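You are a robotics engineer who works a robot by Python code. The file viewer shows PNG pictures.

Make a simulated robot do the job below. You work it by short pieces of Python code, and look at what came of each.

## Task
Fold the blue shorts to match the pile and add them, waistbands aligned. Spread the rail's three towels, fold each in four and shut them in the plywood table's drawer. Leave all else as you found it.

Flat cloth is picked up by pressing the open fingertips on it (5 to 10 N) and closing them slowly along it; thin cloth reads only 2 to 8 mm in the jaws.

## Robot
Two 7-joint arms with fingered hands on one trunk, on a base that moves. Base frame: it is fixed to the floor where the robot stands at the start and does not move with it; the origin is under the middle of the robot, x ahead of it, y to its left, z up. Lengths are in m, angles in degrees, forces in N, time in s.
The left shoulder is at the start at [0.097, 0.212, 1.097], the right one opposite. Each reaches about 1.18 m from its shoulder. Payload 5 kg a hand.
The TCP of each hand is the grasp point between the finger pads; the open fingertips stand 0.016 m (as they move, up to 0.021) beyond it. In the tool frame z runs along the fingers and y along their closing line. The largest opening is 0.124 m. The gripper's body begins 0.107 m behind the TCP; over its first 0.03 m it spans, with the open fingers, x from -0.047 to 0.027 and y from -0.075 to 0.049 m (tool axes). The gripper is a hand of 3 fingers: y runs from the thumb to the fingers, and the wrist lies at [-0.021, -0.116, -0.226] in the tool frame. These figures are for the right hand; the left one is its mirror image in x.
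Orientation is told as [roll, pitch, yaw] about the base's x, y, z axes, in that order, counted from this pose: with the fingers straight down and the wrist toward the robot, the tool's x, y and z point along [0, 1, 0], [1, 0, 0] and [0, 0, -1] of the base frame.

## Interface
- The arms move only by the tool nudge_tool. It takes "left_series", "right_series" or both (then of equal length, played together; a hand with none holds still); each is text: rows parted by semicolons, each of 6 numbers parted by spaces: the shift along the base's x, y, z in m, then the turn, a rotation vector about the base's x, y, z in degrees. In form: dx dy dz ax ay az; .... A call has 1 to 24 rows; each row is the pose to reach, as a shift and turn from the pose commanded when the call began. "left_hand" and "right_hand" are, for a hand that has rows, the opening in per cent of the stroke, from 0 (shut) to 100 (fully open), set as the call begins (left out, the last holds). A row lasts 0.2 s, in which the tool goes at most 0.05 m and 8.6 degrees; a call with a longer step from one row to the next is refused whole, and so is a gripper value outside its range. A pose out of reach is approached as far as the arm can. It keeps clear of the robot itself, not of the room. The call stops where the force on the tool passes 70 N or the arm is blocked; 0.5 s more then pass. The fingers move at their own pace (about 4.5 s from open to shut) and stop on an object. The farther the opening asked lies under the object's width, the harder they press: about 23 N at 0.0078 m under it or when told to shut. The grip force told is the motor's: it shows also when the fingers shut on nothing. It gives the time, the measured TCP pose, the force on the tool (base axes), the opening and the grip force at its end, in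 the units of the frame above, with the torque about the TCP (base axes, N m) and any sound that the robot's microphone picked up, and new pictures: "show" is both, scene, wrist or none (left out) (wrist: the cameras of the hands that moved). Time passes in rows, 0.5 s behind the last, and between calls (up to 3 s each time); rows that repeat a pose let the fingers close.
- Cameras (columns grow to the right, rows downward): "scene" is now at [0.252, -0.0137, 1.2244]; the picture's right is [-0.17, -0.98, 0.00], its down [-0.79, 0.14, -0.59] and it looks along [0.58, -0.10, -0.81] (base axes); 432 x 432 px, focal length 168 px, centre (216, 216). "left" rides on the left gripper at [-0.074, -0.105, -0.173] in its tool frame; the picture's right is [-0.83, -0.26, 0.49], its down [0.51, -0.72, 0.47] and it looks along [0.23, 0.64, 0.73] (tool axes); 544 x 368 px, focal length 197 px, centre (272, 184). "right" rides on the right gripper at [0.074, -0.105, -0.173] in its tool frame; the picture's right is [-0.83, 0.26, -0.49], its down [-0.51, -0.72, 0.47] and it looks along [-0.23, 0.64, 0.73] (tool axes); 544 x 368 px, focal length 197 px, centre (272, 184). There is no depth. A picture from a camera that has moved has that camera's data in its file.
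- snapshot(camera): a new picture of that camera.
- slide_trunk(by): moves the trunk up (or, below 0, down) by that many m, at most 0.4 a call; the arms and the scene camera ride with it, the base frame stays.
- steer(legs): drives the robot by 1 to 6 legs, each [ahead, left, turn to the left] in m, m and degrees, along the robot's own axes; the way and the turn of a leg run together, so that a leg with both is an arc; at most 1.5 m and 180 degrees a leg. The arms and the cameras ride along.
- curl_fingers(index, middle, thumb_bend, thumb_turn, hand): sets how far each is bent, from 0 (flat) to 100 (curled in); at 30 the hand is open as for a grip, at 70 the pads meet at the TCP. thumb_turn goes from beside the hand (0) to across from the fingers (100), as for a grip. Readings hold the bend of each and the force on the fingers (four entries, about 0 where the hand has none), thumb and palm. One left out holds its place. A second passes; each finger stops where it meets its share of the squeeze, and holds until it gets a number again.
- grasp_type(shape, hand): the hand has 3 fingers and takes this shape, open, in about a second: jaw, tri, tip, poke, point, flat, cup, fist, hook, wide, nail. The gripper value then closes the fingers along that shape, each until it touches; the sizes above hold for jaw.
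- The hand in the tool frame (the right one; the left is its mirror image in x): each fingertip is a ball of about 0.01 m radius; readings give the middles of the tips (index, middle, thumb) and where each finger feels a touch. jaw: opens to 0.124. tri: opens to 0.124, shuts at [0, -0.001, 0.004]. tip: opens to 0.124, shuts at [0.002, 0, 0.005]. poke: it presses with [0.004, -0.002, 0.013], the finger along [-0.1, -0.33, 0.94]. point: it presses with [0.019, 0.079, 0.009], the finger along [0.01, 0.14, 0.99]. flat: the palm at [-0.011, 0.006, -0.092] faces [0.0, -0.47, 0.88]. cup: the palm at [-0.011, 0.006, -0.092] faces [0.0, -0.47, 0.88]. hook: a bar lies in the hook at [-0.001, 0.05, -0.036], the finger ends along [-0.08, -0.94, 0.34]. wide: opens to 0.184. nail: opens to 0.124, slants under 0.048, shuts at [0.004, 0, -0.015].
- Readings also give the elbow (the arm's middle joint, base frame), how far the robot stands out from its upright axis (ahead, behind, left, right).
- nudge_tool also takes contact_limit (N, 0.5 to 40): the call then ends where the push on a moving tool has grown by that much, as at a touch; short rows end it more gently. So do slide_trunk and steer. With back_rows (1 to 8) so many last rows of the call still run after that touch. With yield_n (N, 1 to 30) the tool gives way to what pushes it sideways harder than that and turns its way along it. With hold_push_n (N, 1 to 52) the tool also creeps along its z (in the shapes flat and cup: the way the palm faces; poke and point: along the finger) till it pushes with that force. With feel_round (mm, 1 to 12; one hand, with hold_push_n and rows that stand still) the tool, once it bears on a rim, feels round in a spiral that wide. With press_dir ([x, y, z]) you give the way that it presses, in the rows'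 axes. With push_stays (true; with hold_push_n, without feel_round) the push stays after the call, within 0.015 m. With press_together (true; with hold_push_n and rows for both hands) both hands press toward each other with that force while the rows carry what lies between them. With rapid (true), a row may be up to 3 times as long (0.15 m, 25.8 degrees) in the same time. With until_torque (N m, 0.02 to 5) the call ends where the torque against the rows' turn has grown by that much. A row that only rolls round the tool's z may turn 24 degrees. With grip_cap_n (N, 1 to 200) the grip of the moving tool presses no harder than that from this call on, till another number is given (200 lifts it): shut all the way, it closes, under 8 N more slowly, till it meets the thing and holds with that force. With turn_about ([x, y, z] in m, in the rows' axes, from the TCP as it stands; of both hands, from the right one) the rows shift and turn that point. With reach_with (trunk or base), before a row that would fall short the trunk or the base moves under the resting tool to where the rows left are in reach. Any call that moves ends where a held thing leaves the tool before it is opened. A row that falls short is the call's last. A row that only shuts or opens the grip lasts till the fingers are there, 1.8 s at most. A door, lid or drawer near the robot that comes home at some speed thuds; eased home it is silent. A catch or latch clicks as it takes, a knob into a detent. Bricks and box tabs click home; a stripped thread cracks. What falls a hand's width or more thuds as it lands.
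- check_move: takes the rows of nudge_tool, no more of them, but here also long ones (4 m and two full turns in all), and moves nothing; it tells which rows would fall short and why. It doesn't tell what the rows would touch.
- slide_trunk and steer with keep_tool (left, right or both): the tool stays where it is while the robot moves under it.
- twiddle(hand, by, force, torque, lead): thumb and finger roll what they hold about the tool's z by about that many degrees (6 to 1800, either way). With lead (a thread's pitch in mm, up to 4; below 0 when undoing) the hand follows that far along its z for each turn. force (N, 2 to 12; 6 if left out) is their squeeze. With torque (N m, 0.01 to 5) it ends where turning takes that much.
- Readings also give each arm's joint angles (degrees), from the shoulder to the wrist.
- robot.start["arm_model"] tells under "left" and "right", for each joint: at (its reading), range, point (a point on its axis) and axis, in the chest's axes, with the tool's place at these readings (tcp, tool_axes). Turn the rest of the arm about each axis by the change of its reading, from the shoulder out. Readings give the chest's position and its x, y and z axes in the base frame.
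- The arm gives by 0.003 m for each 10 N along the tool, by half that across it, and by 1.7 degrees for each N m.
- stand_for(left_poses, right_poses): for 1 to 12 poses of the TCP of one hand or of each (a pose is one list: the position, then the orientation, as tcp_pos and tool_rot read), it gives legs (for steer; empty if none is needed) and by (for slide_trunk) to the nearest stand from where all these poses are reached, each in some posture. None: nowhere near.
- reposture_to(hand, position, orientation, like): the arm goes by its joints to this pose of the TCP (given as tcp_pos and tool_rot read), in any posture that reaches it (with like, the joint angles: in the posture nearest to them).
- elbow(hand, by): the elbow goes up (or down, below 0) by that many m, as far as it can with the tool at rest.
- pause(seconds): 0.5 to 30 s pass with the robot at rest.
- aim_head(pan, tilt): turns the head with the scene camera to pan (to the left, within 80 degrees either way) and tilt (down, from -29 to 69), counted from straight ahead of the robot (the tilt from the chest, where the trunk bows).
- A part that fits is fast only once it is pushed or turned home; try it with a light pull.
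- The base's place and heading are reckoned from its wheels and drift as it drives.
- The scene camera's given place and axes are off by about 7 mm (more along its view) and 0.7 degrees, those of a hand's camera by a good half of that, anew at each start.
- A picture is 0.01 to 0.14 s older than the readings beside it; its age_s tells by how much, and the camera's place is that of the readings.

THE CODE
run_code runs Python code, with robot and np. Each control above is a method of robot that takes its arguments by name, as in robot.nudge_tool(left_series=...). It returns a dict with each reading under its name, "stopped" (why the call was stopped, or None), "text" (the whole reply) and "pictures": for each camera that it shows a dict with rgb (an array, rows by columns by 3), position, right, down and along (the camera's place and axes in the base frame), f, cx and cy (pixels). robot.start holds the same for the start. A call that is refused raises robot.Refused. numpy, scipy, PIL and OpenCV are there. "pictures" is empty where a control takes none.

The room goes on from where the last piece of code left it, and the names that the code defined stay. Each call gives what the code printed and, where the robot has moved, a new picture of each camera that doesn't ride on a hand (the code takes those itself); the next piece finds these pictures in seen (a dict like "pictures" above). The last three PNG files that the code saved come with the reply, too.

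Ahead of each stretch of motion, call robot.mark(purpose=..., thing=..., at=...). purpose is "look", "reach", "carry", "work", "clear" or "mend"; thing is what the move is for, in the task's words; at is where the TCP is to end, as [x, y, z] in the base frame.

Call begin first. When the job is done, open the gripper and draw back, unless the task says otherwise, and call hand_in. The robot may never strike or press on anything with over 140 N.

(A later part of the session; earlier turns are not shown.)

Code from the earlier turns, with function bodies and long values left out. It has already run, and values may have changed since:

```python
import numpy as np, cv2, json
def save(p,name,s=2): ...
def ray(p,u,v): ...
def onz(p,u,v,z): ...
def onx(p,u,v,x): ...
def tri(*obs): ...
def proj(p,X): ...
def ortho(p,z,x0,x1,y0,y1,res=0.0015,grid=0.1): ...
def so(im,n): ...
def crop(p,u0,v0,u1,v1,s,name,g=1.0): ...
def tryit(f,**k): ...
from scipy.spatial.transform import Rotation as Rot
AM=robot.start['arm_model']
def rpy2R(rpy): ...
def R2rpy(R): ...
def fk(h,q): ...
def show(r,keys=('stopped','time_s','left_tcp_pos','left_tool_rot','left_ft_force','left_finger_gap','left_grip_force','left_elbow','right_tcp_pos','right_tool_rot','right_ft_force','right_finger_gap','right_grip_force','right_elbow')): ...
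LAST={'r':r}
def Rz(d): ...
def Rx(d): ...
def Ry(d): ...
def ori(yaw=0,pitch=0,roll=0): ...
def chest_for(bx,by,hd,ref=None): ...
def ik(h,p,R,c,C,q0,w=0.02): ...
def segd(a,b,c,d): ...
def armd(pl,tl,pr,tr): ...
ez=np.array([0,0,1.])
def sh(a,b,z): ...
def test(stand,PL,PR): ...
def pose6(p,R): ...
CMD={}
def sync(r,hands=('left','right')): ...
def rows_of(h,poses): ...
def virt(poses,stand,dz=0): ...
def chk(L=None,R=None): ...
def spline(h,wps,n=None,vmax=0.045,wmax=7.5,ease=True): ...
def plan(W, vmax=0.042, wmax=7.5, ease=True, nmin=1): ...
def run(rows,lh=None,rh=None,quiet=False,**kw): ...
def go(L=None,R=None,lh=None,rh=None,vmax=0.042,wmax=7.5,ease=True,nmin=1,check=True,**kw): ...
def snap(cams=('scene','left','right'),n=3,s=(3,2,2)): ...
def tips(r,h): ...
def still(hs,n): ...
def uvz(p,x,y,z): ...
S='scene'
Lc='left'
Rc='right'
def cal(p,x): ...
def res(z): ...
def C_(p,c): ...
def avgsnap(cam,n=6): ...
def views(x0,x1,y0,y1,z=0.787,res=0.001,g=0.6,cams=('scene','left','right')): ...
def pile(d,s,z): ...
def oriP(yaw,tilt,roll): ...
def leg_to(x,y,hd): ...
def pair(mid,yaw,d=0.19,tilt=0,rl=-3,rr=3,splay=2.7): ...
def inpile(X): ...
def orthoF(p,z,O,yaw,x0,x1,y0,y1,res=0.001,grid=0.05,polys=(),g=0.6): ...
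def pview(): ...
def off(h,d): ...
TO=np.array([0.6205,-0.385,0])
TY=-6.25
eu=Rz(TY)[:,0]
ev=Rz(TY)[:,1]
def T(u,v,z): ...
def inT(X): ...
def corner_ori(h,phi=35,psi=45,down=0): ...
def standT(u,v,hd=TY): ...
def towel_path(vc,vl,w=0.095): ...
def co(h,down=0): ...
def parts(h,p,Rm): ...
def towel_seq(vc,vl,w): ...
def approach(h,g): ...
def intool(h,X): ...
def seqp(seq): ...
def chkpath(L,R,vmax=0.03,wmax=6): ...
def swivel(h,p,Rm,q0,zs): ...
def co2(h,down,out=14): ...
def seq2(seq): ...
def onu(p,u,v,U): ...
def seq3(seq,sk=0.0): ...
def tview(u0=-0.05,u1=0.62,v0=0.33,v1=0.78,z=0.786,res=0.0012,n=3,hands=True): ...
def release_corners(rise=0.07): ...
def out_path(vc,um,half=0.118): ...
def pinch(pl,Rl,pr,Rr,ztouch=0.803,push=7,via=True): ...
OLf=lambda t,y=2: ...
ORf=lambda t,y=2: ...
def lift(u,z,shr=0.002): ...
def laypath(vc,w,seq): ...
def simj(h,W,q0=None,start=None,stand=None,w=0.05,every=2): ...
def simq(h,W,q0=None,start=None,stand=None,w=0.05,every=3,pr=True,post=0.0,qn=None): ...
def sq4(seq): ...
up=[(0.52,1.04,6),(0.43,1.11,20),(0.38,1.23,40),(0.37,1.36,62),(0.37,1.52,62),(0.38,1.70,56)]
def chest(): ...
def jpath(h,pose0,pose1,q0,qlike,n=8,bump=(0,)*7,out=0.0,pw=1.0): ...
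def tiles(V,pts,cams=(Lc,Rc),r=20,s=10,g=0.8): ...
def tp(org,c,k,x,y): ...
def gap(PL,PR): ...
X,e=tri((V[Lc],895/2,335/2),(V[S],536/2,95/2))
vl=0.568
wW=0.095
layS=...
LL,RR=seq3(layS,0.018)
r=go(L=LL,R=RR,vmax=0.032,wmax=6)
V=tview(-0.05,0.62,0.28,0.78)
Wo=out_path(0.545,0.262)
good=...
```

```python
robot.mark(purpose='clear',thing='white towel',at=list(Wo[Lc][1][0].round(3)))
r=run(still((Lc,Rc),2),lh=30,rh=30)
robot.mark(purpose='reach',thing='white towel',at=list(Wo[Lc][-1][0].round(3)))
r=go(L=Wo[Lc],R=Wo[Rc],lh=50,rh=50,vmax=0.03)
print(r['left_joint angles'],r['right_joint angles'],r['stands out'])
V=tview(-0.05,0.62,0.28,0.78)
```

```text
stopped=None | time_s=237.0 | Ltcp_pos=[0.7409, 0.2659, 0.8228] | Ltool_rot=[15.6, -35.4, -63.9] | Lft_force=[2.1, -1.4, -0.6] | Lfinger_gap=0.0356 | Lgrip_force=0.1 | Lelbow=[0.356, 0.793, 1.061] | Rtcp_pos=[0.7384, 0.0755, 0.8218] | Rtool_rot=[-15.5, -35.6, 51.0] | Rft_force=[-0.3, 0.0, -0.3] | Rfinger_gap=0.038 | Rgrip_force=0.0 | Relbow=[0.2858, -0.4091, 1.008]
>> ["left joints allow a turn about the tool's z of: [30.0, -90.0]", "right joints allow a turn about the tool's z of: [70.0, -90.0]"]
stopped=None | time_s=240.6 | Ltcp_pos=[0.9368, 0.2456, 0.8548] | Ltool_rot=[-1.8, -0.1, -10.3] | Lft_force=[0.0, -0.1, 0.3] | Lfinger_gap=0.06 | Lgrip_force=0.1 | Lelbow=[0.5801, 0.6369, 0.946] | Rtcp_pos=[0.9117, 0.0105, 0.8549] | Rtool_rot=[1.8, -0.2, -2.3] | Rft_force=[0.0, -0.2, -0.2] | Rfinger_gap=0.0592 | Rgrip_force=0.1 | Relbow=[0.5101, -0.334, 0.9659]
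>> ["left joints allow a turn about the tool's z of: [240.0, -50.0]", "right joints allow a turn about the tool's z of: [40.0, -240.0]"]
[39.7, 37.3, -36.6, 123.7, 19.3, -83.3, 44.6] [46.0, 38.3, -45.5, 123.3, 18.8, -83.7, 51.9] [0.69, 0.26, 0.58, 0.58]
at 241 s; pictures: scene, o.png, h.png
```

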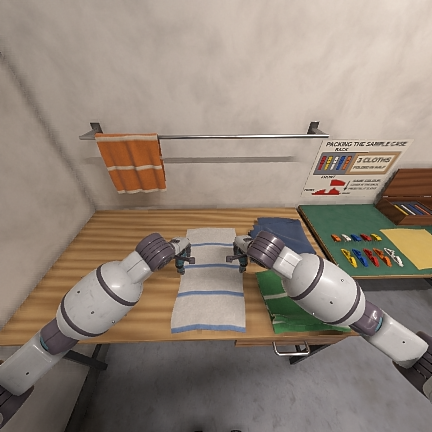

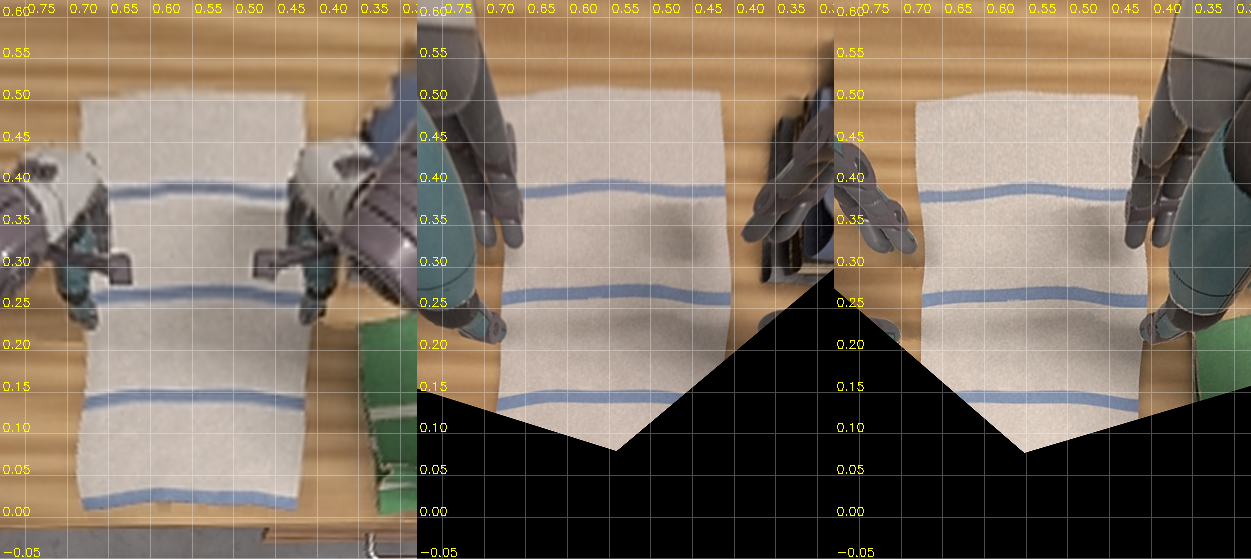

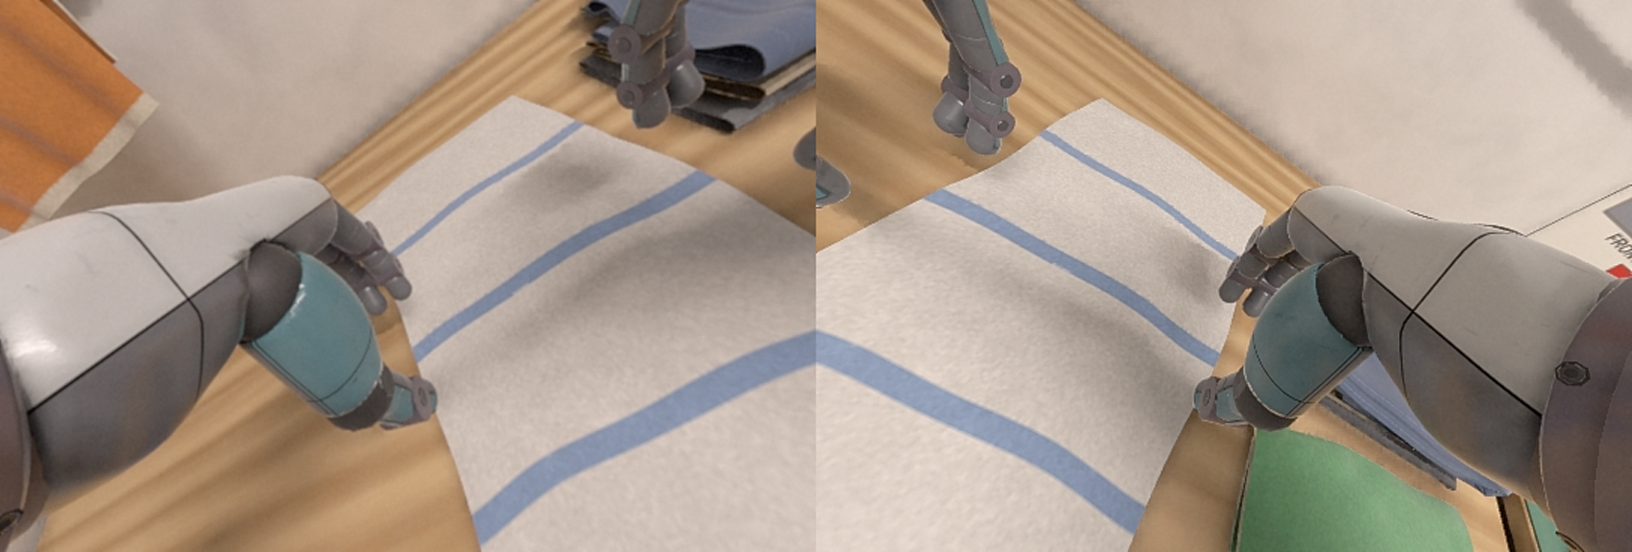

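```python
pl,pr=T(0.257,0.646,0),T(0.259,0.434,0)
robot.mark(purpose='work',thing='white towel',at=list(T(0.257,0.646,0.803).round(3)))
r=pinch(pl,OLf(0),pr,ORf(0))
V=tview(-0.05,0.62,0.28,0.78)
```

```text
stopped=None | time_s=243.0 | Ltcp_pos=[0.944, 0.2267, 0.8034] | Ltool_rot=[-1.8, 0.0, -8.6] | Lft_force=[0.2, 0.3, 1.3] | Lfinger_gap=0.062 | Lgrip_force=0.0 | Lelbow=[0.5728, 0.616, 0.928] | Rtcp_pos=[0.9234, 0.016, 0.8019] | Rtool_rot=[1.8, -0.1, -4.0] | Rft_force=[-0.3, 0.1, -0.1] | Rfinger_gap=0.0592 | Rgrip_force=0.0 | Relbow=[0.5021, -0.3169, 0.948]
>> ["left joints allow a turn about the tool's z of: [240.0, -80.0]", "right joints allow a turn about the tool's z of: [80.0, -240.0]"]
stopped=None | time_s=244.6 | Ltcp_pos=[0.9446, 0.2268, 0.8017] | Ltool_rot=[-1.7, -0.4, -8.6] | Lft_force=[1.2, 1.1, 8.0] | Lfinger_gap=0.062 | Lgrip_force=0.2 | Lelbow=[0.571, 0.6149, 0.927] | Rtcp_pos=[0.9235, 0.0167, 0.7968] | Rtool_rot=[1.8, -0.4, -4.0] | Rft_force=[-0.6, 0.0, 7.2] | Rfinger_gap=0.0616 | Rgrip_force=0.0 | Relbow=[0.5, -0.316, 0.946]
>> ["left joints allow a turn about the tool's z of: [240.0, -80.0]", "right joints allow a turn about the tool's z of: [80.0, -240.0]"]
stopped=None | time_s=249.3 | Ltcp_pos=[0.944, 0.2261, 0.8025] | Ltool_rot=[-1.9, -0.1, -8.6] | Lft_force=[0.0, -1.4, 8.3] | Lfinger_gap=0.0 | Lgrip_force=22.5 | Lelbow=[0.5721, 0.6149, 0.9271] | Rtcp_pos=[0.9232, 0.0171, 0.7968] | Rtool_rot=[1.8, -0.2, -4.0] | Rft_force=[0.4, 0.3, 7.5] | Rfinger_gap=0.0 | Rgrip_force=23.0 | Relbow=[0.5012, -0.3151, 0.9459]
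>> ["left joints allow a turn about the tool's z of: [240.0, -80.0]", "right joints allow a turn about the tool's z of: [80.0, -240.0]"]
[[-0.013, 0.0026, 0.0045], [0.0142, 0.003, 0.0047], [0.0001, -0.0143, 0.0043]] [[0.0105, 0.0028, 0.0048], [-0.0152, 0.0048, 0.0033], [0.0014, -0.0196, 0.0037]]
at 249 s; pictures: scene, o.png, h.png
```

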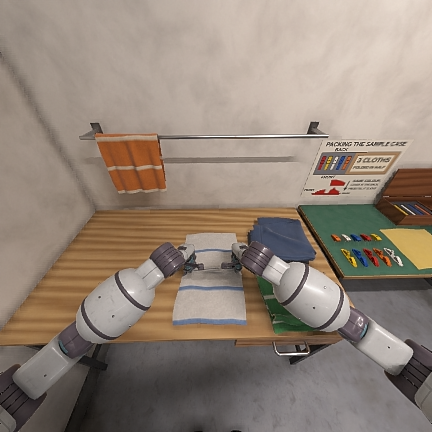

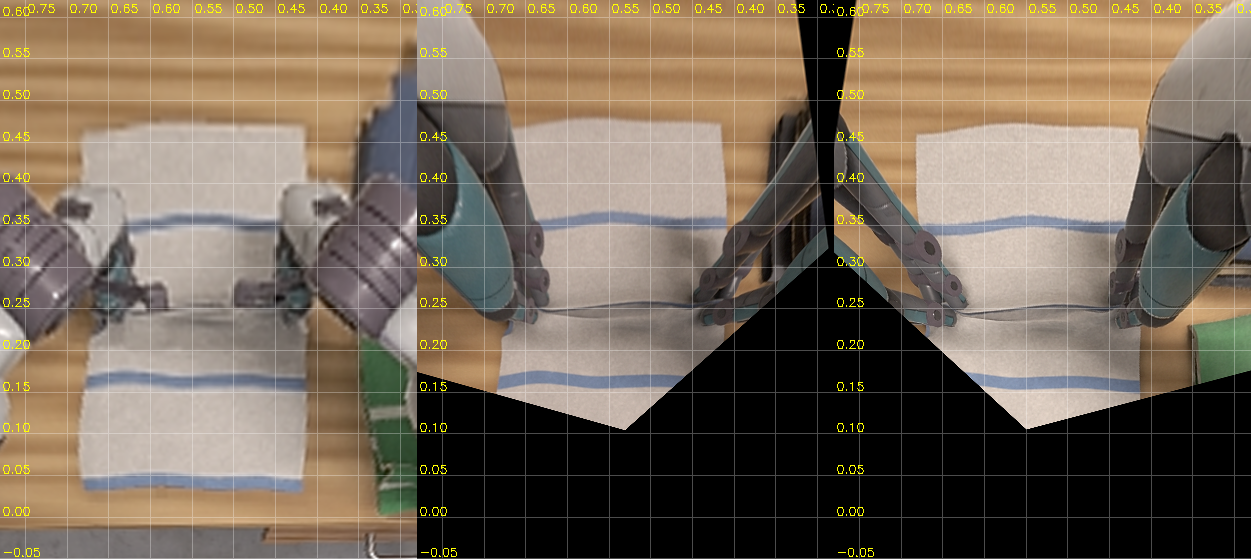

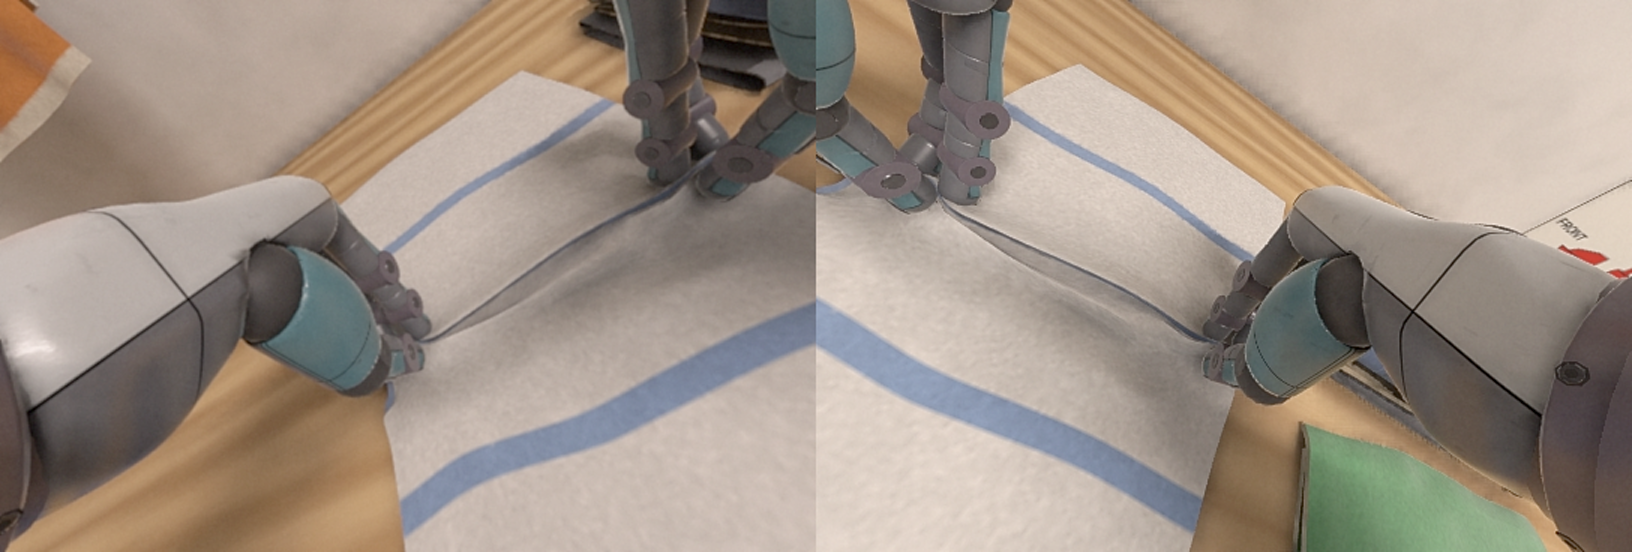

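```python
a,b=inT(CMD[Lc][0]),inT(CMD[Rc][0]); vc=(a[1]+b[1])/2; wH=np.linalg.norm((a-b)[:2])/2-0.003; print(a,b,vc,wH)
v3=0.85
def lp(seq,w): return [(T(u,v+w,z),OLf(t)) for u,v,z,t in seq],[(T(u,v-w,z),ORf(t)) for u,v,z,t in seq]
L0=[(T(a[0],a[1]-0.002,0.85),CMD[Lc][1])]; R0=[(T(b[0],b[1]+0.002,0.847),CMD[Rc][1])]
L1,R1=lp([(0.265,vc,1.02,2),(0.31,vc+0.08,1.065,5),(0.41,v3-0.01,1.045,5),(0.42,v3,1.02,6)],wH)
L2,R2=lp([(0.405,v3,0.995,8),(0.32,v3,0.95,18),(0.20,v3,0.885,30),(0.11,v3,0.812,42)],wH)
for h,P in ((Lc,L0+L1+L2),(Rc,R0+R1+R2)): Q=simq(h,P,every=3)
print(chkpath(L0+L1+L2,R0+R1+R2))
```

```text
[0.255  0.6427 0.8025] [0.2571 0.4327 0.7968] 0.5376751594595772 0.10201623683983345
l 0 [0.255 0.642 0.821] [ 39.  34. -39. 120.  15. -81.  46.] 0.0 elb [-0.15  0.99  0.93]
l 3 [0.257 0.64  0.93 ] [ 46.  34. -36. 127.  21. -94.  46.] 0.0 elb [-0.1   0.99  0.95]
l 6 [0.266 0.64  1.022] [  55.   32.  -33.  129.   26. -103.   46.] 0.0 elb [-0.05  0.97  0.98]
l 9 [0.311 0.722 1.065] [ 56.  38. -25. 125.  33. -98.  39.] 0.0 elb [-0.06  1.02  1.01]
l 12 [0.354 0.824 1.062] [ 54.  44. -18. 117.  40. -89.  30.] 0.0 elb [-0.09  1.06  1.03]
l 15 [0.395 0.919 1.052] [ 53.  48. -14. 106.  45. -82.  21.] 0.0 elb [-0.1   1.09  1.05]
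l 18 [0.402 0.952 0.992] [ 45.  48. -11. 104.  44. -71.  17.] 0.0 elb [-0.14  1.09  1.03]
l 21 [0.311 0.952 0.945] [ 19.  48.   4. 118.  37. -56.  20.] 0.0 elb [-0.28  1.1   0.99]
l 24 [0.221 0.952 0.898] [ -2.  40.  15. 125.  31. -40.  17.] 0.0 elb [-0.42  1.05  0.96]
l 27 [0.139 0.952 0.838] [-18.  32.  18. 125.  28. -15.  11.] 0.0 elb [-0.53  1.    0.97]
l 29 [0.11  0.952 0.812] [-22.  30.  17. 122.  27.  -4.   9.] 0.0 elb [-0.56  0.99  0.98]
r 0 [0.257 0.434 0.815] [ 44.  36. -47. 119.  15. -81.  53.] 0.0 elb [-0.12  0.06  0.95]
r 3 [0.259 0.435 0.924] [ 51.  35. -43. 126.  21. -92.  52.] 0.0 elb [-0.08  0.06  0.97]
r 6 [0.265 0.436 1.02 ] [  59.   34.  -40.  129.   28. -102.   52.] 0.0 elb [-0.03  0.07  1.  ]
r 9 [0.31  0.515 1.065] [  68.   23.  -45.  121.   23. -105.   53.] 0.0 elb [0.04 0.15 1.02]
r 12 [0.353 0.617 1.062] [  73.   13.  -50.  109.   18. -103.   54.] 0.0 elb [0.08 0.24 1.04]
r 15 [0.394 0.713 1.052] [ 77.   3. -54.  94.  15. -98.  56.] 0.0 elb [0.1  0.32 1.06]
r 18 [0.403 0.748 0.993] [ 74.   1. -58.  90.   9. -91.  59.] 0.0 elb [0.09 0.34 1.04]
r 21 [0.312 0.748 0.946] [ 65.   5. -68. 104.  -7. -93.  68.] 0.0 elb [0.04 0.3  0.98]
r 24 [0.221 0.748 0.898] [ 59.   8. -79. 111. -24. -95.  75.] 0.0 elb [-0.01  0.28  0.94]
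r 27 [0.139 0.748 0.839] [ 53.   9. -91. 111. -43. -97.  84.] 0.0 elb [-0.05  0.28  0.9 ]
r 29 [0.11  0.748 0.812] [ 51.   9. -96. 108. -50. -98.  88.] 0.0 elb [-0.07  0.28  0.89]
every row is in reach
at 249 s; pictures: scene
```

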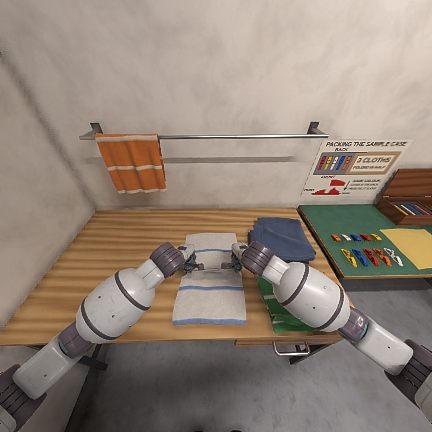

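```python
V={S:avgsnap(S,6)}
print(onu(V[S],117.5,193.5,0.572).round(3),onu(V[S],166,191,0.572).round(3))
crop(V[S],85,120,185,205,9,'a.png',0.8)
def chest_at(st,dz=0):
    c,C=chest_for(*st); return c+dz*ez-0.19*dz*Rz(st[2])[:,0],C
gol,gor=T(0.576,1.01-0.028,0.99+0.028),T(0.576,0.772+0.028,1.0+0.028)
for st,dz in (((-0.36,0.62,TY),0),((-0.34,0.62,TY),0),((-0.34,0.62,TY),-0.08),((-0.34,0.62,TY+12),0),((-0.34,0.65,TY),0),((-0.32,0.64,TY),0)):
    c,C=chest_at(standT(*st),dz); print(st,dz)
    for h,g in ((Lc,gol),(Rc,gor)):
        q,e,pts=ik(h,g,co(h),c,C,[61,12,-10,51,-48,66,0]); print('   ',h,q.round(0),round(e,1),inT(pts[3]).round(2),inT(pts[5]).round(2))
```

```text
[0.572 1.028 0.981] [0.572 0.776 0.994]
(-0.36, 0.62, -6.25) 0
    left [ 69.  25.  -6.  30. -43.  88.  -0.] 0.0 [0.04 1.03 1.05] [0.44 1.18 0.94]
    right [ 60.  -6. -17.  54. -54.  50.  -6.] 0.0 [0.01 0.47 0.96] [0.44 0.6  0.95]
(-0.34, 0.62, -6.25) 0
    left [ 63.  26.  -5.  39. -42.  85.   3.] 0.0 [0.03 1.04 1.02] [0.44 1.18 0.94]
    right [ 57.  -5. -18.  59. -55.  48.  -5.] 0.0 [0.02 0.47 0.94] [0.44 0.6  0.95]
(-0.34, 0.62, -6.25) -0.08
    left [ 59.  29.  -4.  55. -42.  76.  12.] 0.0 [0.01 1.06 0.92] [0.44 1.18 0.94]
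    right [ 57.  -2. -22.  71. -58.  40.   7.] 0.0 [0.03 0.44 0.86] [0.44 0.6  0.95]
(-0.34, 0.62, 5.75) 0
    left [ 82.  11. -12.   9. -49.  94.  -7.] 2.4 [0.06 1.02 1.12] [0.44 1.18 0.94]
    right [ 51.   5. -11.  70. -54.  44.  -1.] 0.0 [0.02 0.45 0.91] [0.44 0.6  0.95]
(-0.34, 0.65, -6.25) 0
    left [ 61.  24.  -5.  44. -43.  81.   3.] 0.0 [0.02 1.06 1.  ] [0.44 1.18 0.94]
    right [ 56.  -3. -17.  61. -54.  49.  -3.] 0.0 [0.01 0.48 0.94] [0.44 0.6  0.95]
(-0.32, 0.64, -6.25) 0
    left [ 58.  26.  -4.  49. -42.  80.   5.] 0.0 [0.01 1.06 0.99] [0.44 1.18 0.94]
    right [ 54.  -3. -19.  65. -55.  47.  -2.] 0.0 [0.02 0.47 0.93] [0.44 0.6  0.95]
at 249 s; pictures: a.png
```

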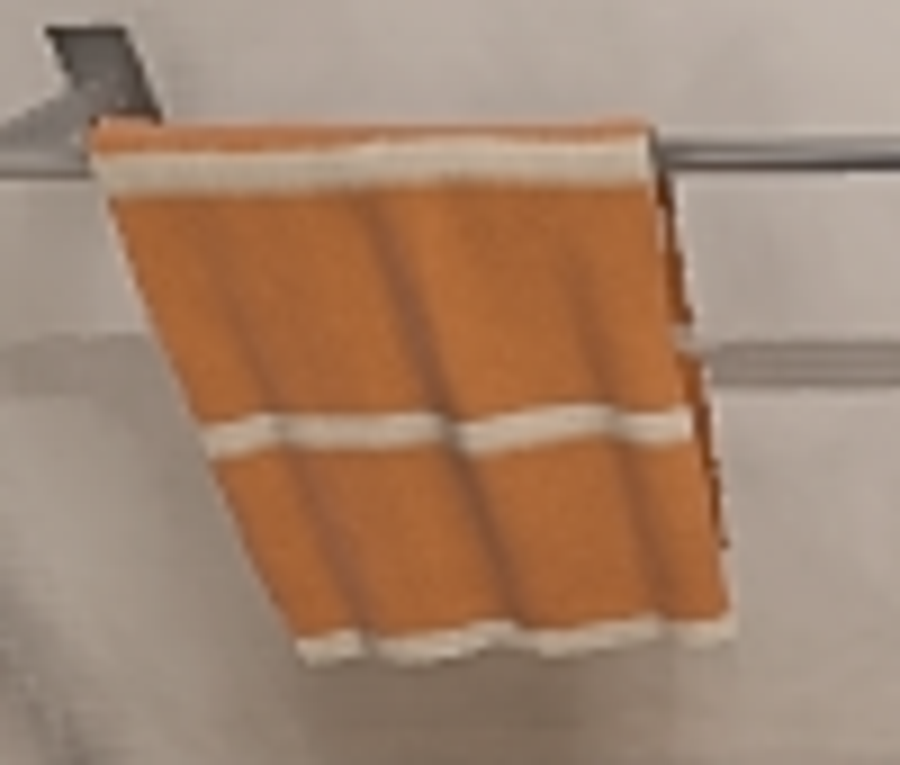

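```python
a_=np.asarray(V[S]['rgb']).astype(float)
g=cv2.GaussianBlur(a_.mean(2),(0,0),1.0)
im=(np.clip((g-90)/(190-90),0,1)*255).astype(np.uint8)
im=cv2.cvtColor(cv2.resize(im[20:432,0:160],None,fx=3,fy=3,interpolation=cv2.INTER_CUBIC),cv2.COLOR_GRAY2RGB)
for vv,col in ((1.272,(255,0,0)),(1.30,(0,255,0)),(1.33,(0,0,255))):
    P=np.array([proj(V[S],T(0.70,vv,z)) for z in np.linspace(0.8,1.6,9)])
    for p in P: cv2.circle(im,(int(p[0]*3),int((p[1]-20)*3)),1,col,-1)
    P=np.array([proj(V[S],T(u,vv,0.0)) for u in np.linspace(-0.3,0.5,9)])
    for p in P: cv2.circle(im,(int(p[0]*3),int((p[1]-20)*3)),1,col,-1)
so(im,'a.png')
```

```text
at 249 s; pictures: a.png
```

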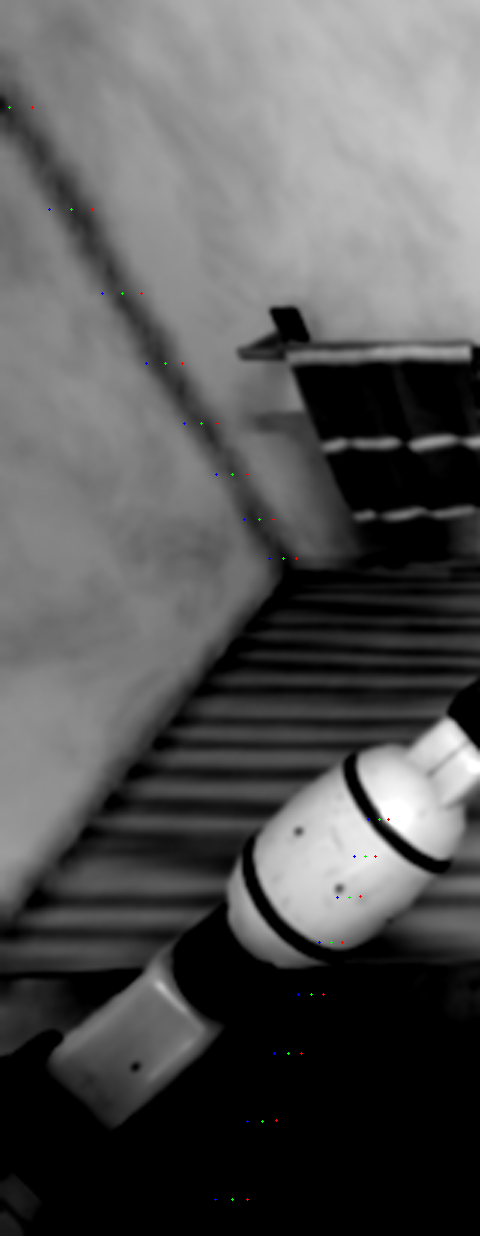

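```python
def rod(a,t):
    K=np.array([[0,-a[2],a[1]],[a[2],0,-a[0]],[-a[1],a[0],0]]); return np.eye(3)+np.sin(t)*K+(1-np.cos(t))*K@K
MM={h:dict(P=np.array(AM[h]['point'],float),A=np.array([np.array(a)/np.linalg.norm(a) for a in AM[h]['axis']]),at=np.array(AM[h]['at'],float),tcp=np.array(AM[h]['tcp']),Rt=np.array(AM[h]['tool_axes']).T,lo=np.array(AM[h]['range'])[:,0],hi=np.array(AM[h]['range'])[:,1]) for h in (Lc,Rc)}
for h in MM:
    U,_,Vt=np.linalg.svd(MM[h]['Rt']); MM[h]['Rt']=U@Vt
def fkj(h,q):
    m=MM[h]; R=np.eye(3); t=np.zeros(3); P=np.zeros((7,3)); A=np.zeros((7,3)); d=np.radians(q-m['at'])
    for i in range(7):
        p=m['P'][i]; P[i]=R@p+t; A[i]=R@m['A'][i]; Ri=rod(m['A'][i],d[i]); t=t+R@(p-Ri@p); R=R@Ri
    x=R@m['tcp']+t
    return x,R@m['Rt'],P,np.vstack([np.cross(A,x-P).T,0.2*A.T])
def fsim(h,rows,q0,cC):
    c,C=cC; q=np.array(q0,float); m=MM[h]; Q=[];E=[];Wr=[];err=0
    for p,Rm in rows:
        pc=C.T@(p-c); Rq=C.T@Rm
        for it in range(4):
            x,B,P,J=fkj(h,q); D=Rq@B.T
            e=np.r_[pc-x,0.2*0.5*np.array([D[2,1]-D[1,2],D[0,2]-D[2,0],D[1,0]-D[0,1]])]
            if np.linalg.norm(e)<4e-4: break
            q=q+np.degrees(J.T@np.linalg.solve(J@J.T+1e-5*np.eye(6),e))
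        err=max(err,np.linalg.norm(e)); Q.append(q); E.append(C@P[3]+c); Wr.append(C@P[5]+c)
    f=lambda X:np.c_[(X-TO)@eu,(X-TO)@ev,X[:,2]]
    return np.array(Q),f(np.array(E)),f(np.array(Wr)),err
def dense(start,W,step=0.03,wstep=6):
    out=[];a=start
    for b in W:
        rv=Rot.from_matrix(b[1]@a[1].T).as_rotvec(); an=np.linalg.norm(rv)
        n=int(max(1,np.ceil(max(np.linalg.norm(b[0]-a[0])/step,np.degrees(an)/wstep))))
        for i in range(1,n+1): out.append((a[0]+(b[0]-a[0])*i/n,rod(rv/max(an,1e-9),an*i/n)@a[1]))
        a=b
    return out
def rep(h,Q,E,Wr,err):
    m=MM[h]; return '%s elb v[%.2f,%.2f] zmin %.2f | wrist v<=%.2f z>=%.2f | lim %.0f step %.0f err %.4f end %s'%(h[0],E[:,1].min(),E[:,1].max(),E[:,2].min(),Wr[:,1].max(),Wr[:,2].min(),min((Q-m['lo']).min(),(m['hi']-Q).min()),np.abs(np.diff(Q,axis=0)).max(),err,Q[-1].round(0))
def cpo(h,psi,d=0,o=0,phi=30): return Rz(o*(1 if h==Lc else -1))@corner_ori(h,phi=phi,psi=psi,down=d)
gol,gor=T(0.576,1.02-0.028,0.985+0.028),T(0.576,0.776+0.028,0.995+0.028)
for st,dz in (((-0.345,0.62),0),((-0.32,0.535),-0.06),((-0.32,0.56),0),((-0.32,0.58),0)):
    cC=chest_at(standT(*st),dz); print(st,dz)
    for h,g,sg,psi in ((Lc,gol,1,52),(Rc,gor,-1,60)):
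        q,e,pts=ik(h,g,cpo(h,psi),*cC,[61,20,-5,45,-48,75,0])
        for vs,os_,ds in (([0.89,0.87,0.84,0.80,0.76,0.72],[6,16,23,23,21,16],[6,20,40,60,62,56]),([0.89,0.87,0.84,0.80,0.76,0.72],[0,5,10,15,15,15],[0,5,15,30,45,50])):
            Wp=[(T(u,v+sg*0.094,z),cpo(h,psi+(63-psi)*k/5,d,o)) for k,((u,z,_),v,o,d) in enumerate(zip(up,vs,os_,ds))]
            print('   ',q.round(0),rep(h,*fsim(h,dense((g,cpo(h,psi)),Wp),q,cC)))
```

```text
(-0.345, 0.62) 0
    [ 67.  22.   1.  28. -40.  91.   2.] l elb v[1.02,1.30] zmin 0.91 | wrist v<=1.17 z>=0.91 | lim 19 step 21 err 0.0003 end [138.  53. -68.  93.  97. -48. -17.]
    [ 67.  22.   1.  28. -40.  91.   2.] l elb v[1.02,1.30] zmin 0.91 | wrist v<=1.17 z>=0.91 | lim -23 step 29 err 0.0004 end [ 193.   39. -154.   95.   28.   18.   79.]
    [ 58.  -5. -19.  55. -48.  50.  -9.] r elb v[0.20,0.45] zmin 0.89 | wrist v<=0.63 z>=0.95 | lim 19 step 16 err 0.0002 end [121.  27. -40.  95.  64. -69.  -3.]
    [ 58.  -5. -19.  55. -48.  50.  -9.] r elb v[0.11,0.45] zmin 0.89 | wrist v<=0.60 z>=0.94 | lim 19 step 11 err 0.0003 end [139.  39. -71.  97.  74. -45.   4.]
(-0.32, 0.535) -0.06
    [ 63.  29.   3.  39. -37.  89.  11.] l elb v[0.99,1.23] zmin 0.88 | wrist v<=1.17 z>=0.91 | lim -12 step 54 err 0.0012 end [-45. 127. 128.  85. 100. -62. -25.]
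    [ 63.  29.   3.  39. -37.  89.  11.] l elb v[0.99,1.23] zmin 0.88 | wrist v<=1.17 z>=0.91 | lim 21 step 22 err 0.0008 end [127.  52. -42.  88. -85.  63. 151.]
    [ 56. -11. -21.  64. -57.  41.  -3.] r elb v[0.21,0.42] zmin 0.85 | wrist v<=0.63 z>=0.95 | lim 14 step 23 err 0.0002 end [123.  11. -31.  89.  52. -80.  -3.]
    [ 56. -11. -21.  64. -57.  41.  -3.] r elb v[0.12,0.42] zmin 0.84 | wrist v<=0.60 z>=0.94 | lim 14 step 16 err 0.0003 end [138.  27. -59.  92.  67. -57.   6.]
(-0.32, 0.56) 0
    [ 67.  26.   2.  25. -39.  95.   3.] l elb v[0.99,1.25] zmin 0.92 | wrist v<=1.17 z>=0.91 | lim 20 step 44 err 0.0020 end [124.  54. -45.  93.  93. -61. -21.]
    [ 67.  26.   2.  25. -39.  95.   3.] l elb v[0.99,1.25] zmin 0.92 | wrist v<=1.17 z>=0.91 | lim 20 step 38 err 0.0002 end [138.  61. -68.  96. -76.  45. 152.]
    [ 55. -12. -16.  57. -56.  48.  -9.] r elb v[0.22,0.45] zmin 0.88 | wrist v<=0.63 z>=0.95 | lim 13 step 25 err 0.0003 end [118.  17. -34.  97.  54. -76.  -1.]
    [ 55. -12. -16.  57. -56.  48.  -9.] r elb v[0.10,0.45] zmin 0.88 | wrist v<=0.60 z>=0.94 | lim 13 step 24 err 0.0002 end [136.  33. -64.  99.  66. -52.  10.]
(-0.32, 0.58) 0
    [ 64.  25.   2.  31. -38.  92.   5.] l elb v[1.00,1.27] zmin 0.92 | wrist v<=1.17 z>=0.91 | lim 18 step 31 err 0.0002 end [127.  54. -49.  94.  93. -58. -19.]
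    [ 64.  25.   2.  31. -38.  92.   5.] l elb v[1.00,1.27] zmin 0.92 | wrist v<=1.17 z>=0.91 | lim -19 step 62 err 0.0003 end [ 188.   53. -138.   97.  -22.   21.  120.]
    [ 55.  -9. -19.  59. -52.  47.  -9.] r elb v[0.22,0.44] zmin 0.88 | wrist v<=0.63 z>=0.95 | lim 16 step 19 err 0.0002 end [118.  19. -34.  97.  56. -76.  -1.]
    [ 55.  -9. -19.  59. -52.  47.  -9.] r elb v[0.11,0.44] zmin 0.88 | wrist v<=0.60 z>=0.94 | lim 16 step 15 err 0.0001 end [134.  34. -62. 100.  67. -52.   8.]
at 249 s; pictures: none, as the robot has not moved
```

```python
stG=(-0.33,0.61); stL=(-0.50,0.52)
cG=chest_at(standT(*stG)); cL=chest_at(standT(*stL)); D=T(*stL,0)-T(*stG,0)
for h,g,sg,psi in ((Lc,gol,1,54),(Rc,gor,-1,60)):
    q,e,pts=ik(h,g,cpo(h,psi),*cG,[61,20,-5,45,-48,75,0]); print(h,q.round(0))
    for os_,ds in (([4,14,22,22,16],[12,30,48,58,56]),([8,20,28,26,16],[12,30,48,58,56]),([10,24,32,28,18],[8,22,40,55,56])):
        Wp=[(T(u,v+sg*0.094,z),cpo(h,psi+(63-psi)*(k+1)/5,d,o)) for k,((u,z),v,o,d) in enumerate(zip([(0.41,1.12),(0.41,1.24),(0.41,1.37),(0.40,1.52),(0.37,1.70)],[0.80,0.785,0.76,0.73,0.70],os_,ds))]
        Q,E,Wr,err=fsim(h,dense((g+D,cpo(h,psi)),Wp),q,cL); print('   ',rep(h,Q,E,Wr,err),np.abs(Q[:,5]).min().round(0))
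        P2=seq3([(0.44,0.57,1.50,60,0.095,0)]+[(u,0.555,z,d,w,a) for u,v,z,d,w,a in layS[1:]])[0 if h==Lc else 1]
        Q,E,Wr,err=fsim(h,dense(Wp[-1],P2),Q[-1],cL); print('        ',rep(h,Q,E,Wr,err))
# white: lift, steer, lay
print('white')
L1,R1=lp([(0.265,vc,1.02,2),(0.29,vc+0.03,1.07,5)],wH)
D2=T(*stG,0)-T(-0.356,0.535,0)
L2,R2=lp([(0.41,v3-0.01,1.045,5),(0.42,v3,1.02,6),(0.405,v3,0.995,8),(0.32,v3,0.95,18),(0.20,v3,0.885,30),(0.11,v3,0.812,42)],wH)
for h,A_,B_ in ((Lc,L0+L1,L2),(Rc,R0+R1,R2)):
    Q,E,Wr,err=fsim(h,dense(CMD[h],A_),LAST['r'][h+'_joint angles'],chest())
    Q,E,Wr,err=fsim(h,dense((A_[-1][0]+D2,A_[-1][1]),B_),Q[-1],cG); print(rep(h,Q,E,Wr,err),E[-1].round(2))
```

```text
left [ 63.  24.   1.  35. -40.  89.   4.]
    l elb v[0.94,1.14] zmin 0.98 | wrist v<=1.08 z>=0.94 | lim 24 step 16 err 0.0002 end [129.  43. -57.  65. -77.  54. 137.] 16.0
         l elb v[0.99,1.13] zmin 1.03 | wrist v<=0.93 z>=0.94 | lim -17 step 6 err 0.0003 end [  23.   57.  -40.  121. -158.    8.  189.]
    l elb v[0.94,1.15] zmin 0.97 | wrist v<=1.08 z>=0.94 | lim 7 step 35 err 0.0003 end [ 162.   43. -121.   65.  -19.   35.  112.] 0.0
         l elb v[1.00,1.16] zmin 1.14 | wrist v<=0.93 z>=0.94 | lim 9 step 4 err 0.0000 end [ 62.  66. -88. 121. -62. -19. 104.]
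    l elb v[0.93,1.15] zmin 0.97 | wrist v<=1.08 z>=0.94 | lim -5 step 27 err 0.0003 end [ 175.   34. -149.   67.   19.   32.   90.] 0.0
         l elb v[0.98,1.15] zmin 1.06 | wrist v<=0.93 z>=0.94 | lim -3 step 6 err 0.0000 end [ 32.  61. -52. 121. -23.  -8.  57.]
right [ 56.  -6. -20.  58. -49.  48.  -9.]
    r elb v[0.14,0.36] zmin 0.94 | wrist v<=0.54 z>=0.97 | lim 19 step 14 err 0.0004 end [148.  23. -93.  70.  95. -30.  -7.] 1.0
         r elb v[0.03,0.14] zmin 1.31 | wrist v<=0.44 z>=0.94 | lim -11 step 28 err 0.0004 end [ 115.   34. -158.  122.  124.   62.  -51.]
    r elb v[0.16,0.36] zmin 0.94 | wrist v<=0.56 z>=0.97 | lim 19 step 13 err 0.0002 end [135.  21. -69.  70.  78. -44.  -8.] 5.0
         r elb v[-0.05,0.16] zmin 0.99 | wrist v<=0.44 z>=0.94 | lim 22 step 6 err 0.0004 end [ 27.  50. -45. 122.   9. -15.  18.]
    r elb v[0.19,0.37] zmin 0.93 | wrist v<=0.58 z>=0.96 | lim 18 step 13 err 0.0003 end [127.  17. -54.  70.  65. -53.  -9.] 3.0
         r elb v[-0.03,0.19] zmin 0.97 | wrist v<=0.44 z>=0.94 | lim 22 step 4 err 0.0004 end [ 23.  47. -39. 122.  22. -16.   2.]
white
l elb v[1.02,1.18] zmin 0.97 | wrist v<=0.99 z>=0.90 | lim 10 step 8 err 0.0004 end [-24.  23.  11. 129.  -5.  -8.  32.] [-0.56  1.02  0.97]
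r elb v[0.20,0.36] zmin 0.88 | wrist v<=0.72 z>=0.90 | lim 11 step 7 err 0.0003 end [ 44.  20. -92. 118. -57. -94.  86.] [-0.1   0.27  0.88]
at 249 s; pictures: none, as the robot has not moved
```

```python
def lpy(seq,w,end,yaw):
    "seq: (s back along the towel from its end point, z, pitch)"
    f=Rz(TY+yaw)[:,0]; l=Rz(TY+yaw)[:,1]; e=T(end[0],end[1],0)
    return [(e+f*s+l*w+z*ez,Rz(yaw)@OLf(t)) for s,z,t in seq],[(e+f*s-l*w+z*ez,Rz(yaw)@ORf(t)) for s,z,t in seq]
sqH=[(0.30,1.045,5),(0.31,1.02,6),(0.295,0.995,8),(0.21,0.95,18),(0.09,0.885,30),(0,0.812,42)]
L1,R1=lp([(0.265,vc,1.02,2),(0.30,vc+0.07,1.065,5)],wH)
for end,yaw in (((0.11,0.85),0),((0.12,0.84),12),((0.12,0.84),20),((0.13,0.83),26)):
    L2,R2=lpy(sqH,wH,end,yaw); print(end,yaw)
    for h,P in ((Lc,L0+L1+L2),(Rc,R0+R1+R2)):
        Q,E,Wr,err=fsim(h,dense(CMD[h],P),LAST['r'][h+'_joint angles'],chest()); print('   ',rep(h,Q,E,Wr,err),E[-1].round(2),Wr[-1].round(2))
```

```text
(0.11, 0.85) 0
    l elb v[0.97,1.11] zmin 0.93 | wrist v<=0.99 z>=0.90 | lim 12 step 8 err 0.0000 end [-22.  31.  17. 122.  22.  -4.  14.] [-0.56  0.99  0.99] [-0.13  0.98  0.9 ]
    r elb v[0.06,0.35] zmin 0.89 | wrist v<=0.72 z>=0.90 | lim 9 step 6 err 0.0000 end [ 50.   9. -95. 108. -50. -98.  88.] [-0.07  0.28  0.89] [-0.13  0.72  0.9 ]
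(0.12, 0.84) 12
    l elb v[0.89,1.11] zmin 0.93 | wrist v<=1.01 z>=0.90 | lim 12 step 8 err 0.0000 end [-20.  17.  17. 127. -10. -12.  36.] [-0.58  0.89  0.94] [-0.14  0.92  0.9 ]
    r elb v[0.06,0.38] zmin 0.88 | wrist v<=0.74 z>=0.90 | lim 9 step 7 err 0.0000 end [ 45.  16. -86. 111. -51. -76.  82.] [-0.11  0.22  0.88] [-0.08  0.66  0.9 ]
(0.12, 0.84) 20
    l elb v[0.84,1.12] zmin 0.93 | wrist v<=1.03 z>=0.90 | lim 11 step 9 err 0.0000 end [-20.  11.  15. 129. -29. -17.  50.] [-0.59  0.84  0.93] [-0.15  0.89  0.9 ]
    r elb v[0.06,0.41] zmin 0.87 | wrist v<=0.77 z>=0.90 | lim 9 step 8 err 0.0000 end [ 41.  18. -78. 112. -49. -61.  77.] [-0.14  0.2   0.87] [-0.06  0.63  0.9 ]
(0.13, 0.83) 26
    l elb v[0.85,1.12] zmin 0.93 | wrist v<=1.03 z>=0.90 | lim 10 step 10 err 0.0001 end [-20.  13.   9. 130. -48. -27.  68.] [-0.58  0.85  0.93] [-0.14  0.85  0.9 ]
    r elb v[0.06,0.43] zmin 0.87 | wrist v<=0.78 z>=0.90 | lim 9 step 9 err 0.0000 end [ 36.  19. -69. 112. -44. -48.  69.] [-0.17  0.19  0.87] [-0.02  0.61  0.9 ]
at 249 s; pictures: none, as the robot has not moved
```

```python
L2,R2=lpy(sqH,wH,(0.12,0.845),15)
robot.mark(purpose='work',thing='white towel',at=list(L2[0][0].round(3)))
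r=go(L=L0+L1+L2[:1],R=R0+R1+R2[:1],vmax=0.027)
print(r['left_joint angles'],r['right_joint angles'],r['stands out'])
V=snap(n=1,s=(2,2,2))
```

```text
stopped=None | time_s=255.9 | Ltcp_pos=[1.1127, 0.5892, 1.0403] | Ltool_rot=[-1.8, -4.9, 7.0] | Lft_force=[0.1, -0.4, -0.5] | Lfinger_gap=0.0 | Lgrip_force=23.3 | Lelbow=[0.6019, 0.7341, 1.0571] | Rtcp_pos=[1.1442, 0.3866, 1.0416] | Rtool_rot=[2.3, -4.7, 10.3] | Rft_force=[0.0, -0.2, -0.6] | Rfinger_gap=0.0 | Rgrip_force=22.7 | Relbow=[0.7981, -0.034, 1.141]
>> ["left joints allow a turn about the tool's z of: [200.0, -60.0]", "right joints allow a turn about the tool's z of: [80.0, -110.0]"]
[47.6, 51.7, -7.7, 103.9, 40.2, -81.3, 28.1] [88.1, -2.4, -65.6, 76.5, 29.7, -79.4, 51.8] [0.85, 0.26, 0.68, 0.28]
at 258 s; pictures: scene, s.png, l.png, r.png
```

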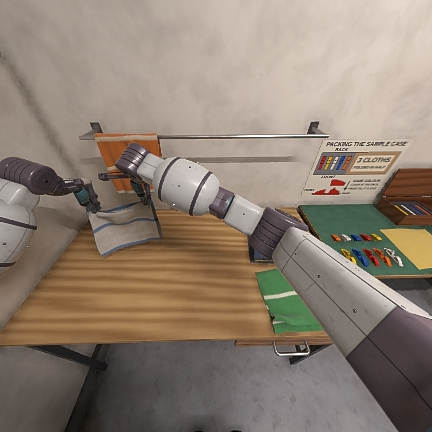

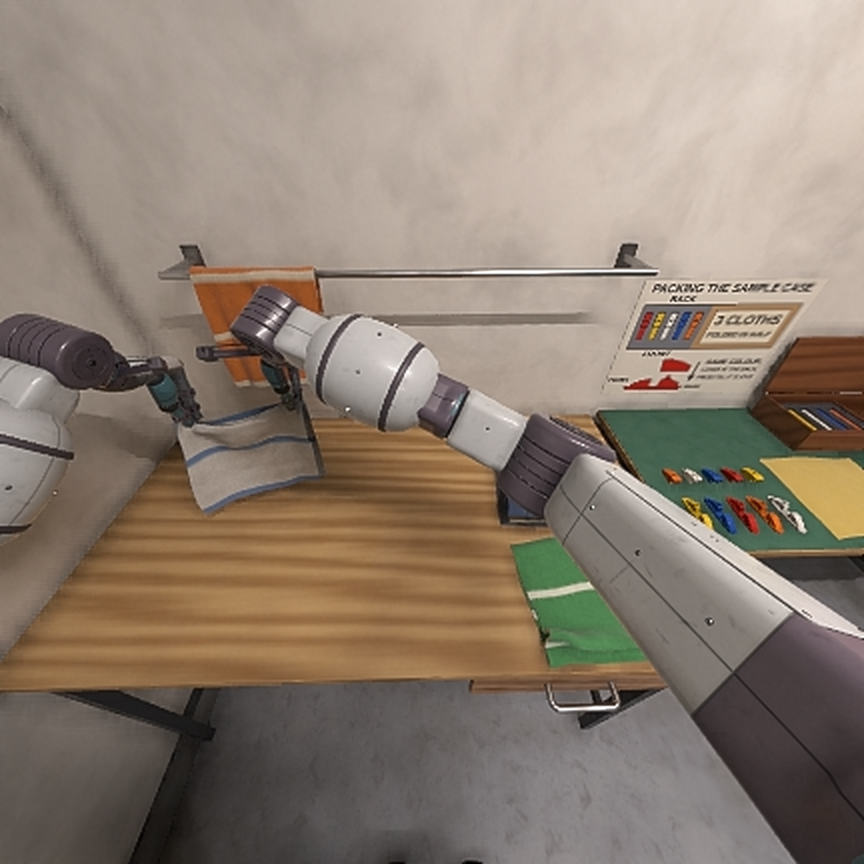

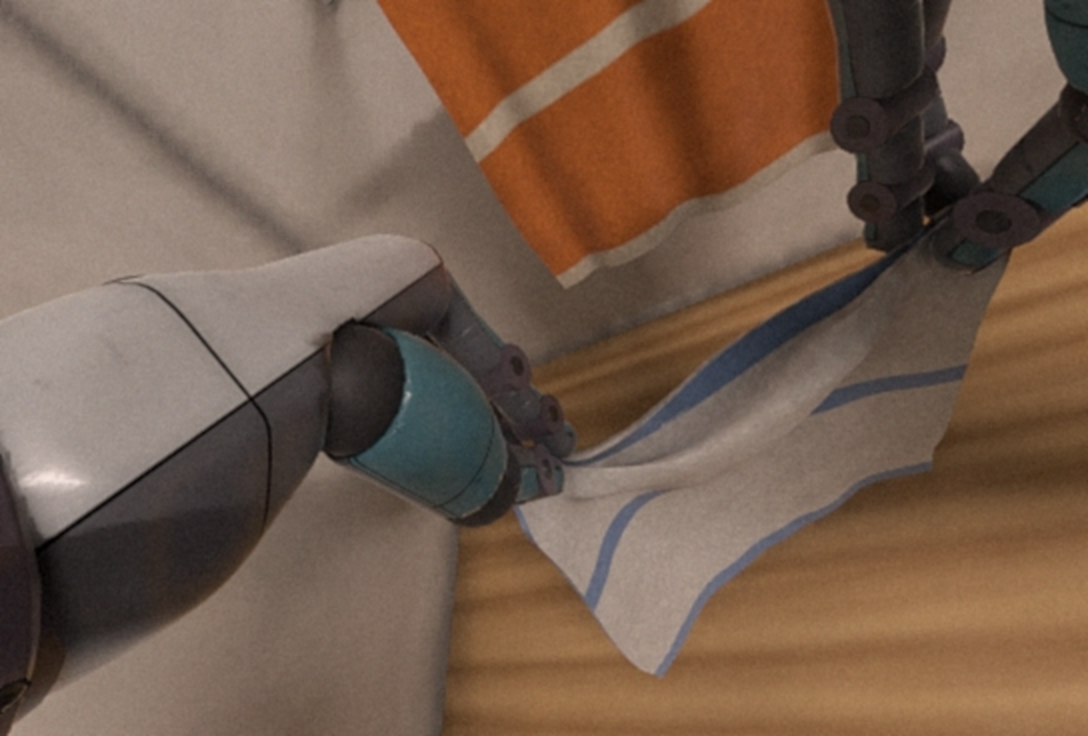

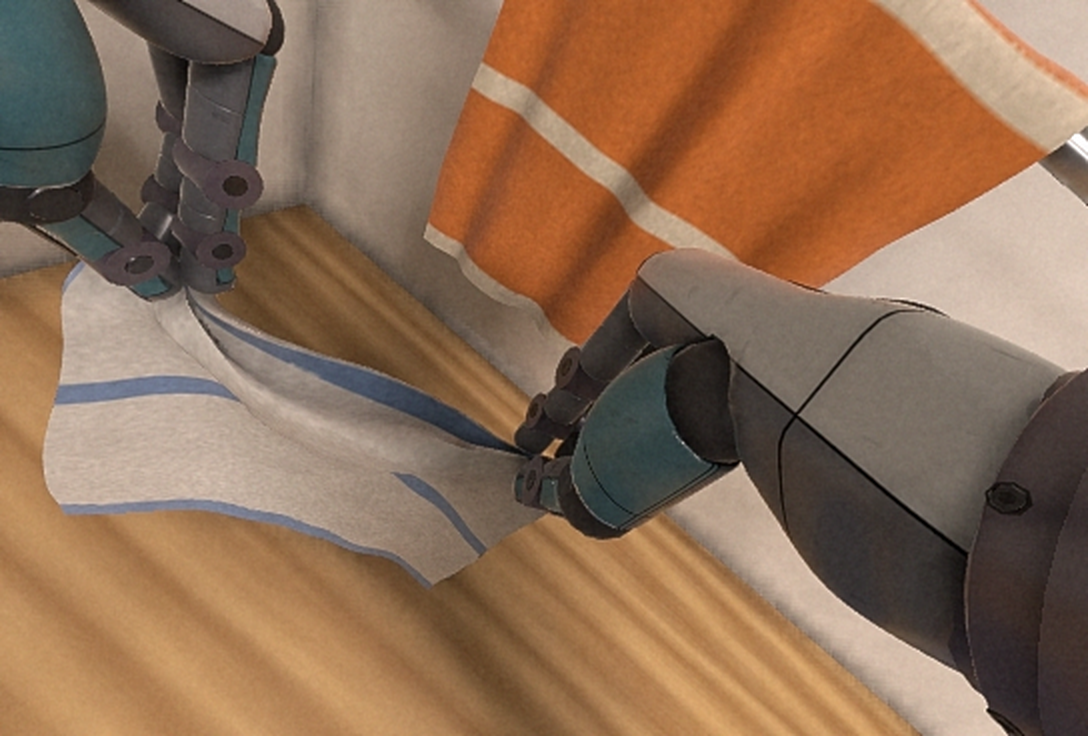

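```python
X,e=tri((V[Lc],565/2,290/2),(V[Rc],424/2,237/2)); oBL=inT(X); print(oBL.round(4),e)
X,e=tri((V[Lc],660/2,675/2),(V[Rc],62/2,515/2)); print('hemL',inT(X).round(4),e)
X,e=tri((V[Lc],931/2,470/2),(V[Rc],430/2,586/2)); print('hemR',inT(X).round(4),e)
sync(LAST['r']); wH2=0.106
L2,R2=lpy([(0.31,1.018,6),(0.295,0.992,8),(0.21,0.95,18),(0.09,0.885,30),(0,0.812,42)],wH2,(0.12,0.845),15)
for h,P in ((Lc,L2),(Rc,R2)):
    Q,E,Wr,err=fsim(h,dense(CMD[h],P),LAST['r'][h+'_joint angles'],chest()); print('   ',rep(h,Q,E,Wr,err),E[-1].round(2),Wr[-1].round(2))
robot.mark(purpose='work',thing='white towel',at=list(L2[-1][0].round(3)))
r=go(L=L2,R=R2,vmax=0.027)
print(r['left_joint angles'],r['right_joint angles'],r['stands out'])
V=tview(-0.05,0.55,0.6,1.15,res=0.0012); save(V[S],'s.png',2)
```

```text
[0.5769 1.0197 0.9753] [0.0003, 0.0003]
hemL [0.2928 1.0413 0.8097] [0.0016, 0.0016]
hemR [0.4072 0.8051 0.8104] [0.003, 0.003]
    l elb v[0.87,1.12] zmin 0.93 | wrist v<=1.02 z>=0.90 | lim 13 step 8 err 0.0000 end [-20.  14.  18. 127. -12. -13.  37.] [-0.58  0.87  0.93] [-0.14  0.92  0.9 ]
    r elb v[0.21,0.37] zmin 0.92 | wrist v<=0.75 z>=0.90 | lim 21 step 7 err 0.0000 end [ 56.  17. -95. 112. -45. -80.  89.] [-0.04  0.21  0.92] [-0.07  0.65  0.9 ]
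stopped=None | time_s=261.7 | Ltcp_pos=[0.8162, 0.5465, 0.8128] | Ltool_rot=[-3.1, -42.3, 8.9] | Lft_force=[0.7, -2.7, 1.9] | Lfinger_gap=0.0 | Lgrip_force=23.2 | Lelbow=[0.136, 0.5359, 0.9331] | Rtcp_pos=[0.848, 0.3372, 0.8121] | Rtool_rot=[2.7, -42.3, 9.1] | Rft_force=[-0.5, 1.5, -0.2] | Rfinger_gap=0.0 | Rgrip_force=23.1 | Relbow=[0.6152, -0.1731, 0.9321]
>> ["left joints allow a turn about the tool's z of: [90.0, -20.0]", "right joints allow a turn about the tool's z of: [150.0, -140.0]"]
[-20.1, 13.8, 18.0, 127.3, -11.2, -12.9, 36.1] [57.6, 16.9, -97.3, 111.6, -44.4, -81.0, 90.6] [0.54, 0.3, 0.48, 0.38]
at 262 s; pictures: scene, o.png, h.png, s.png
```

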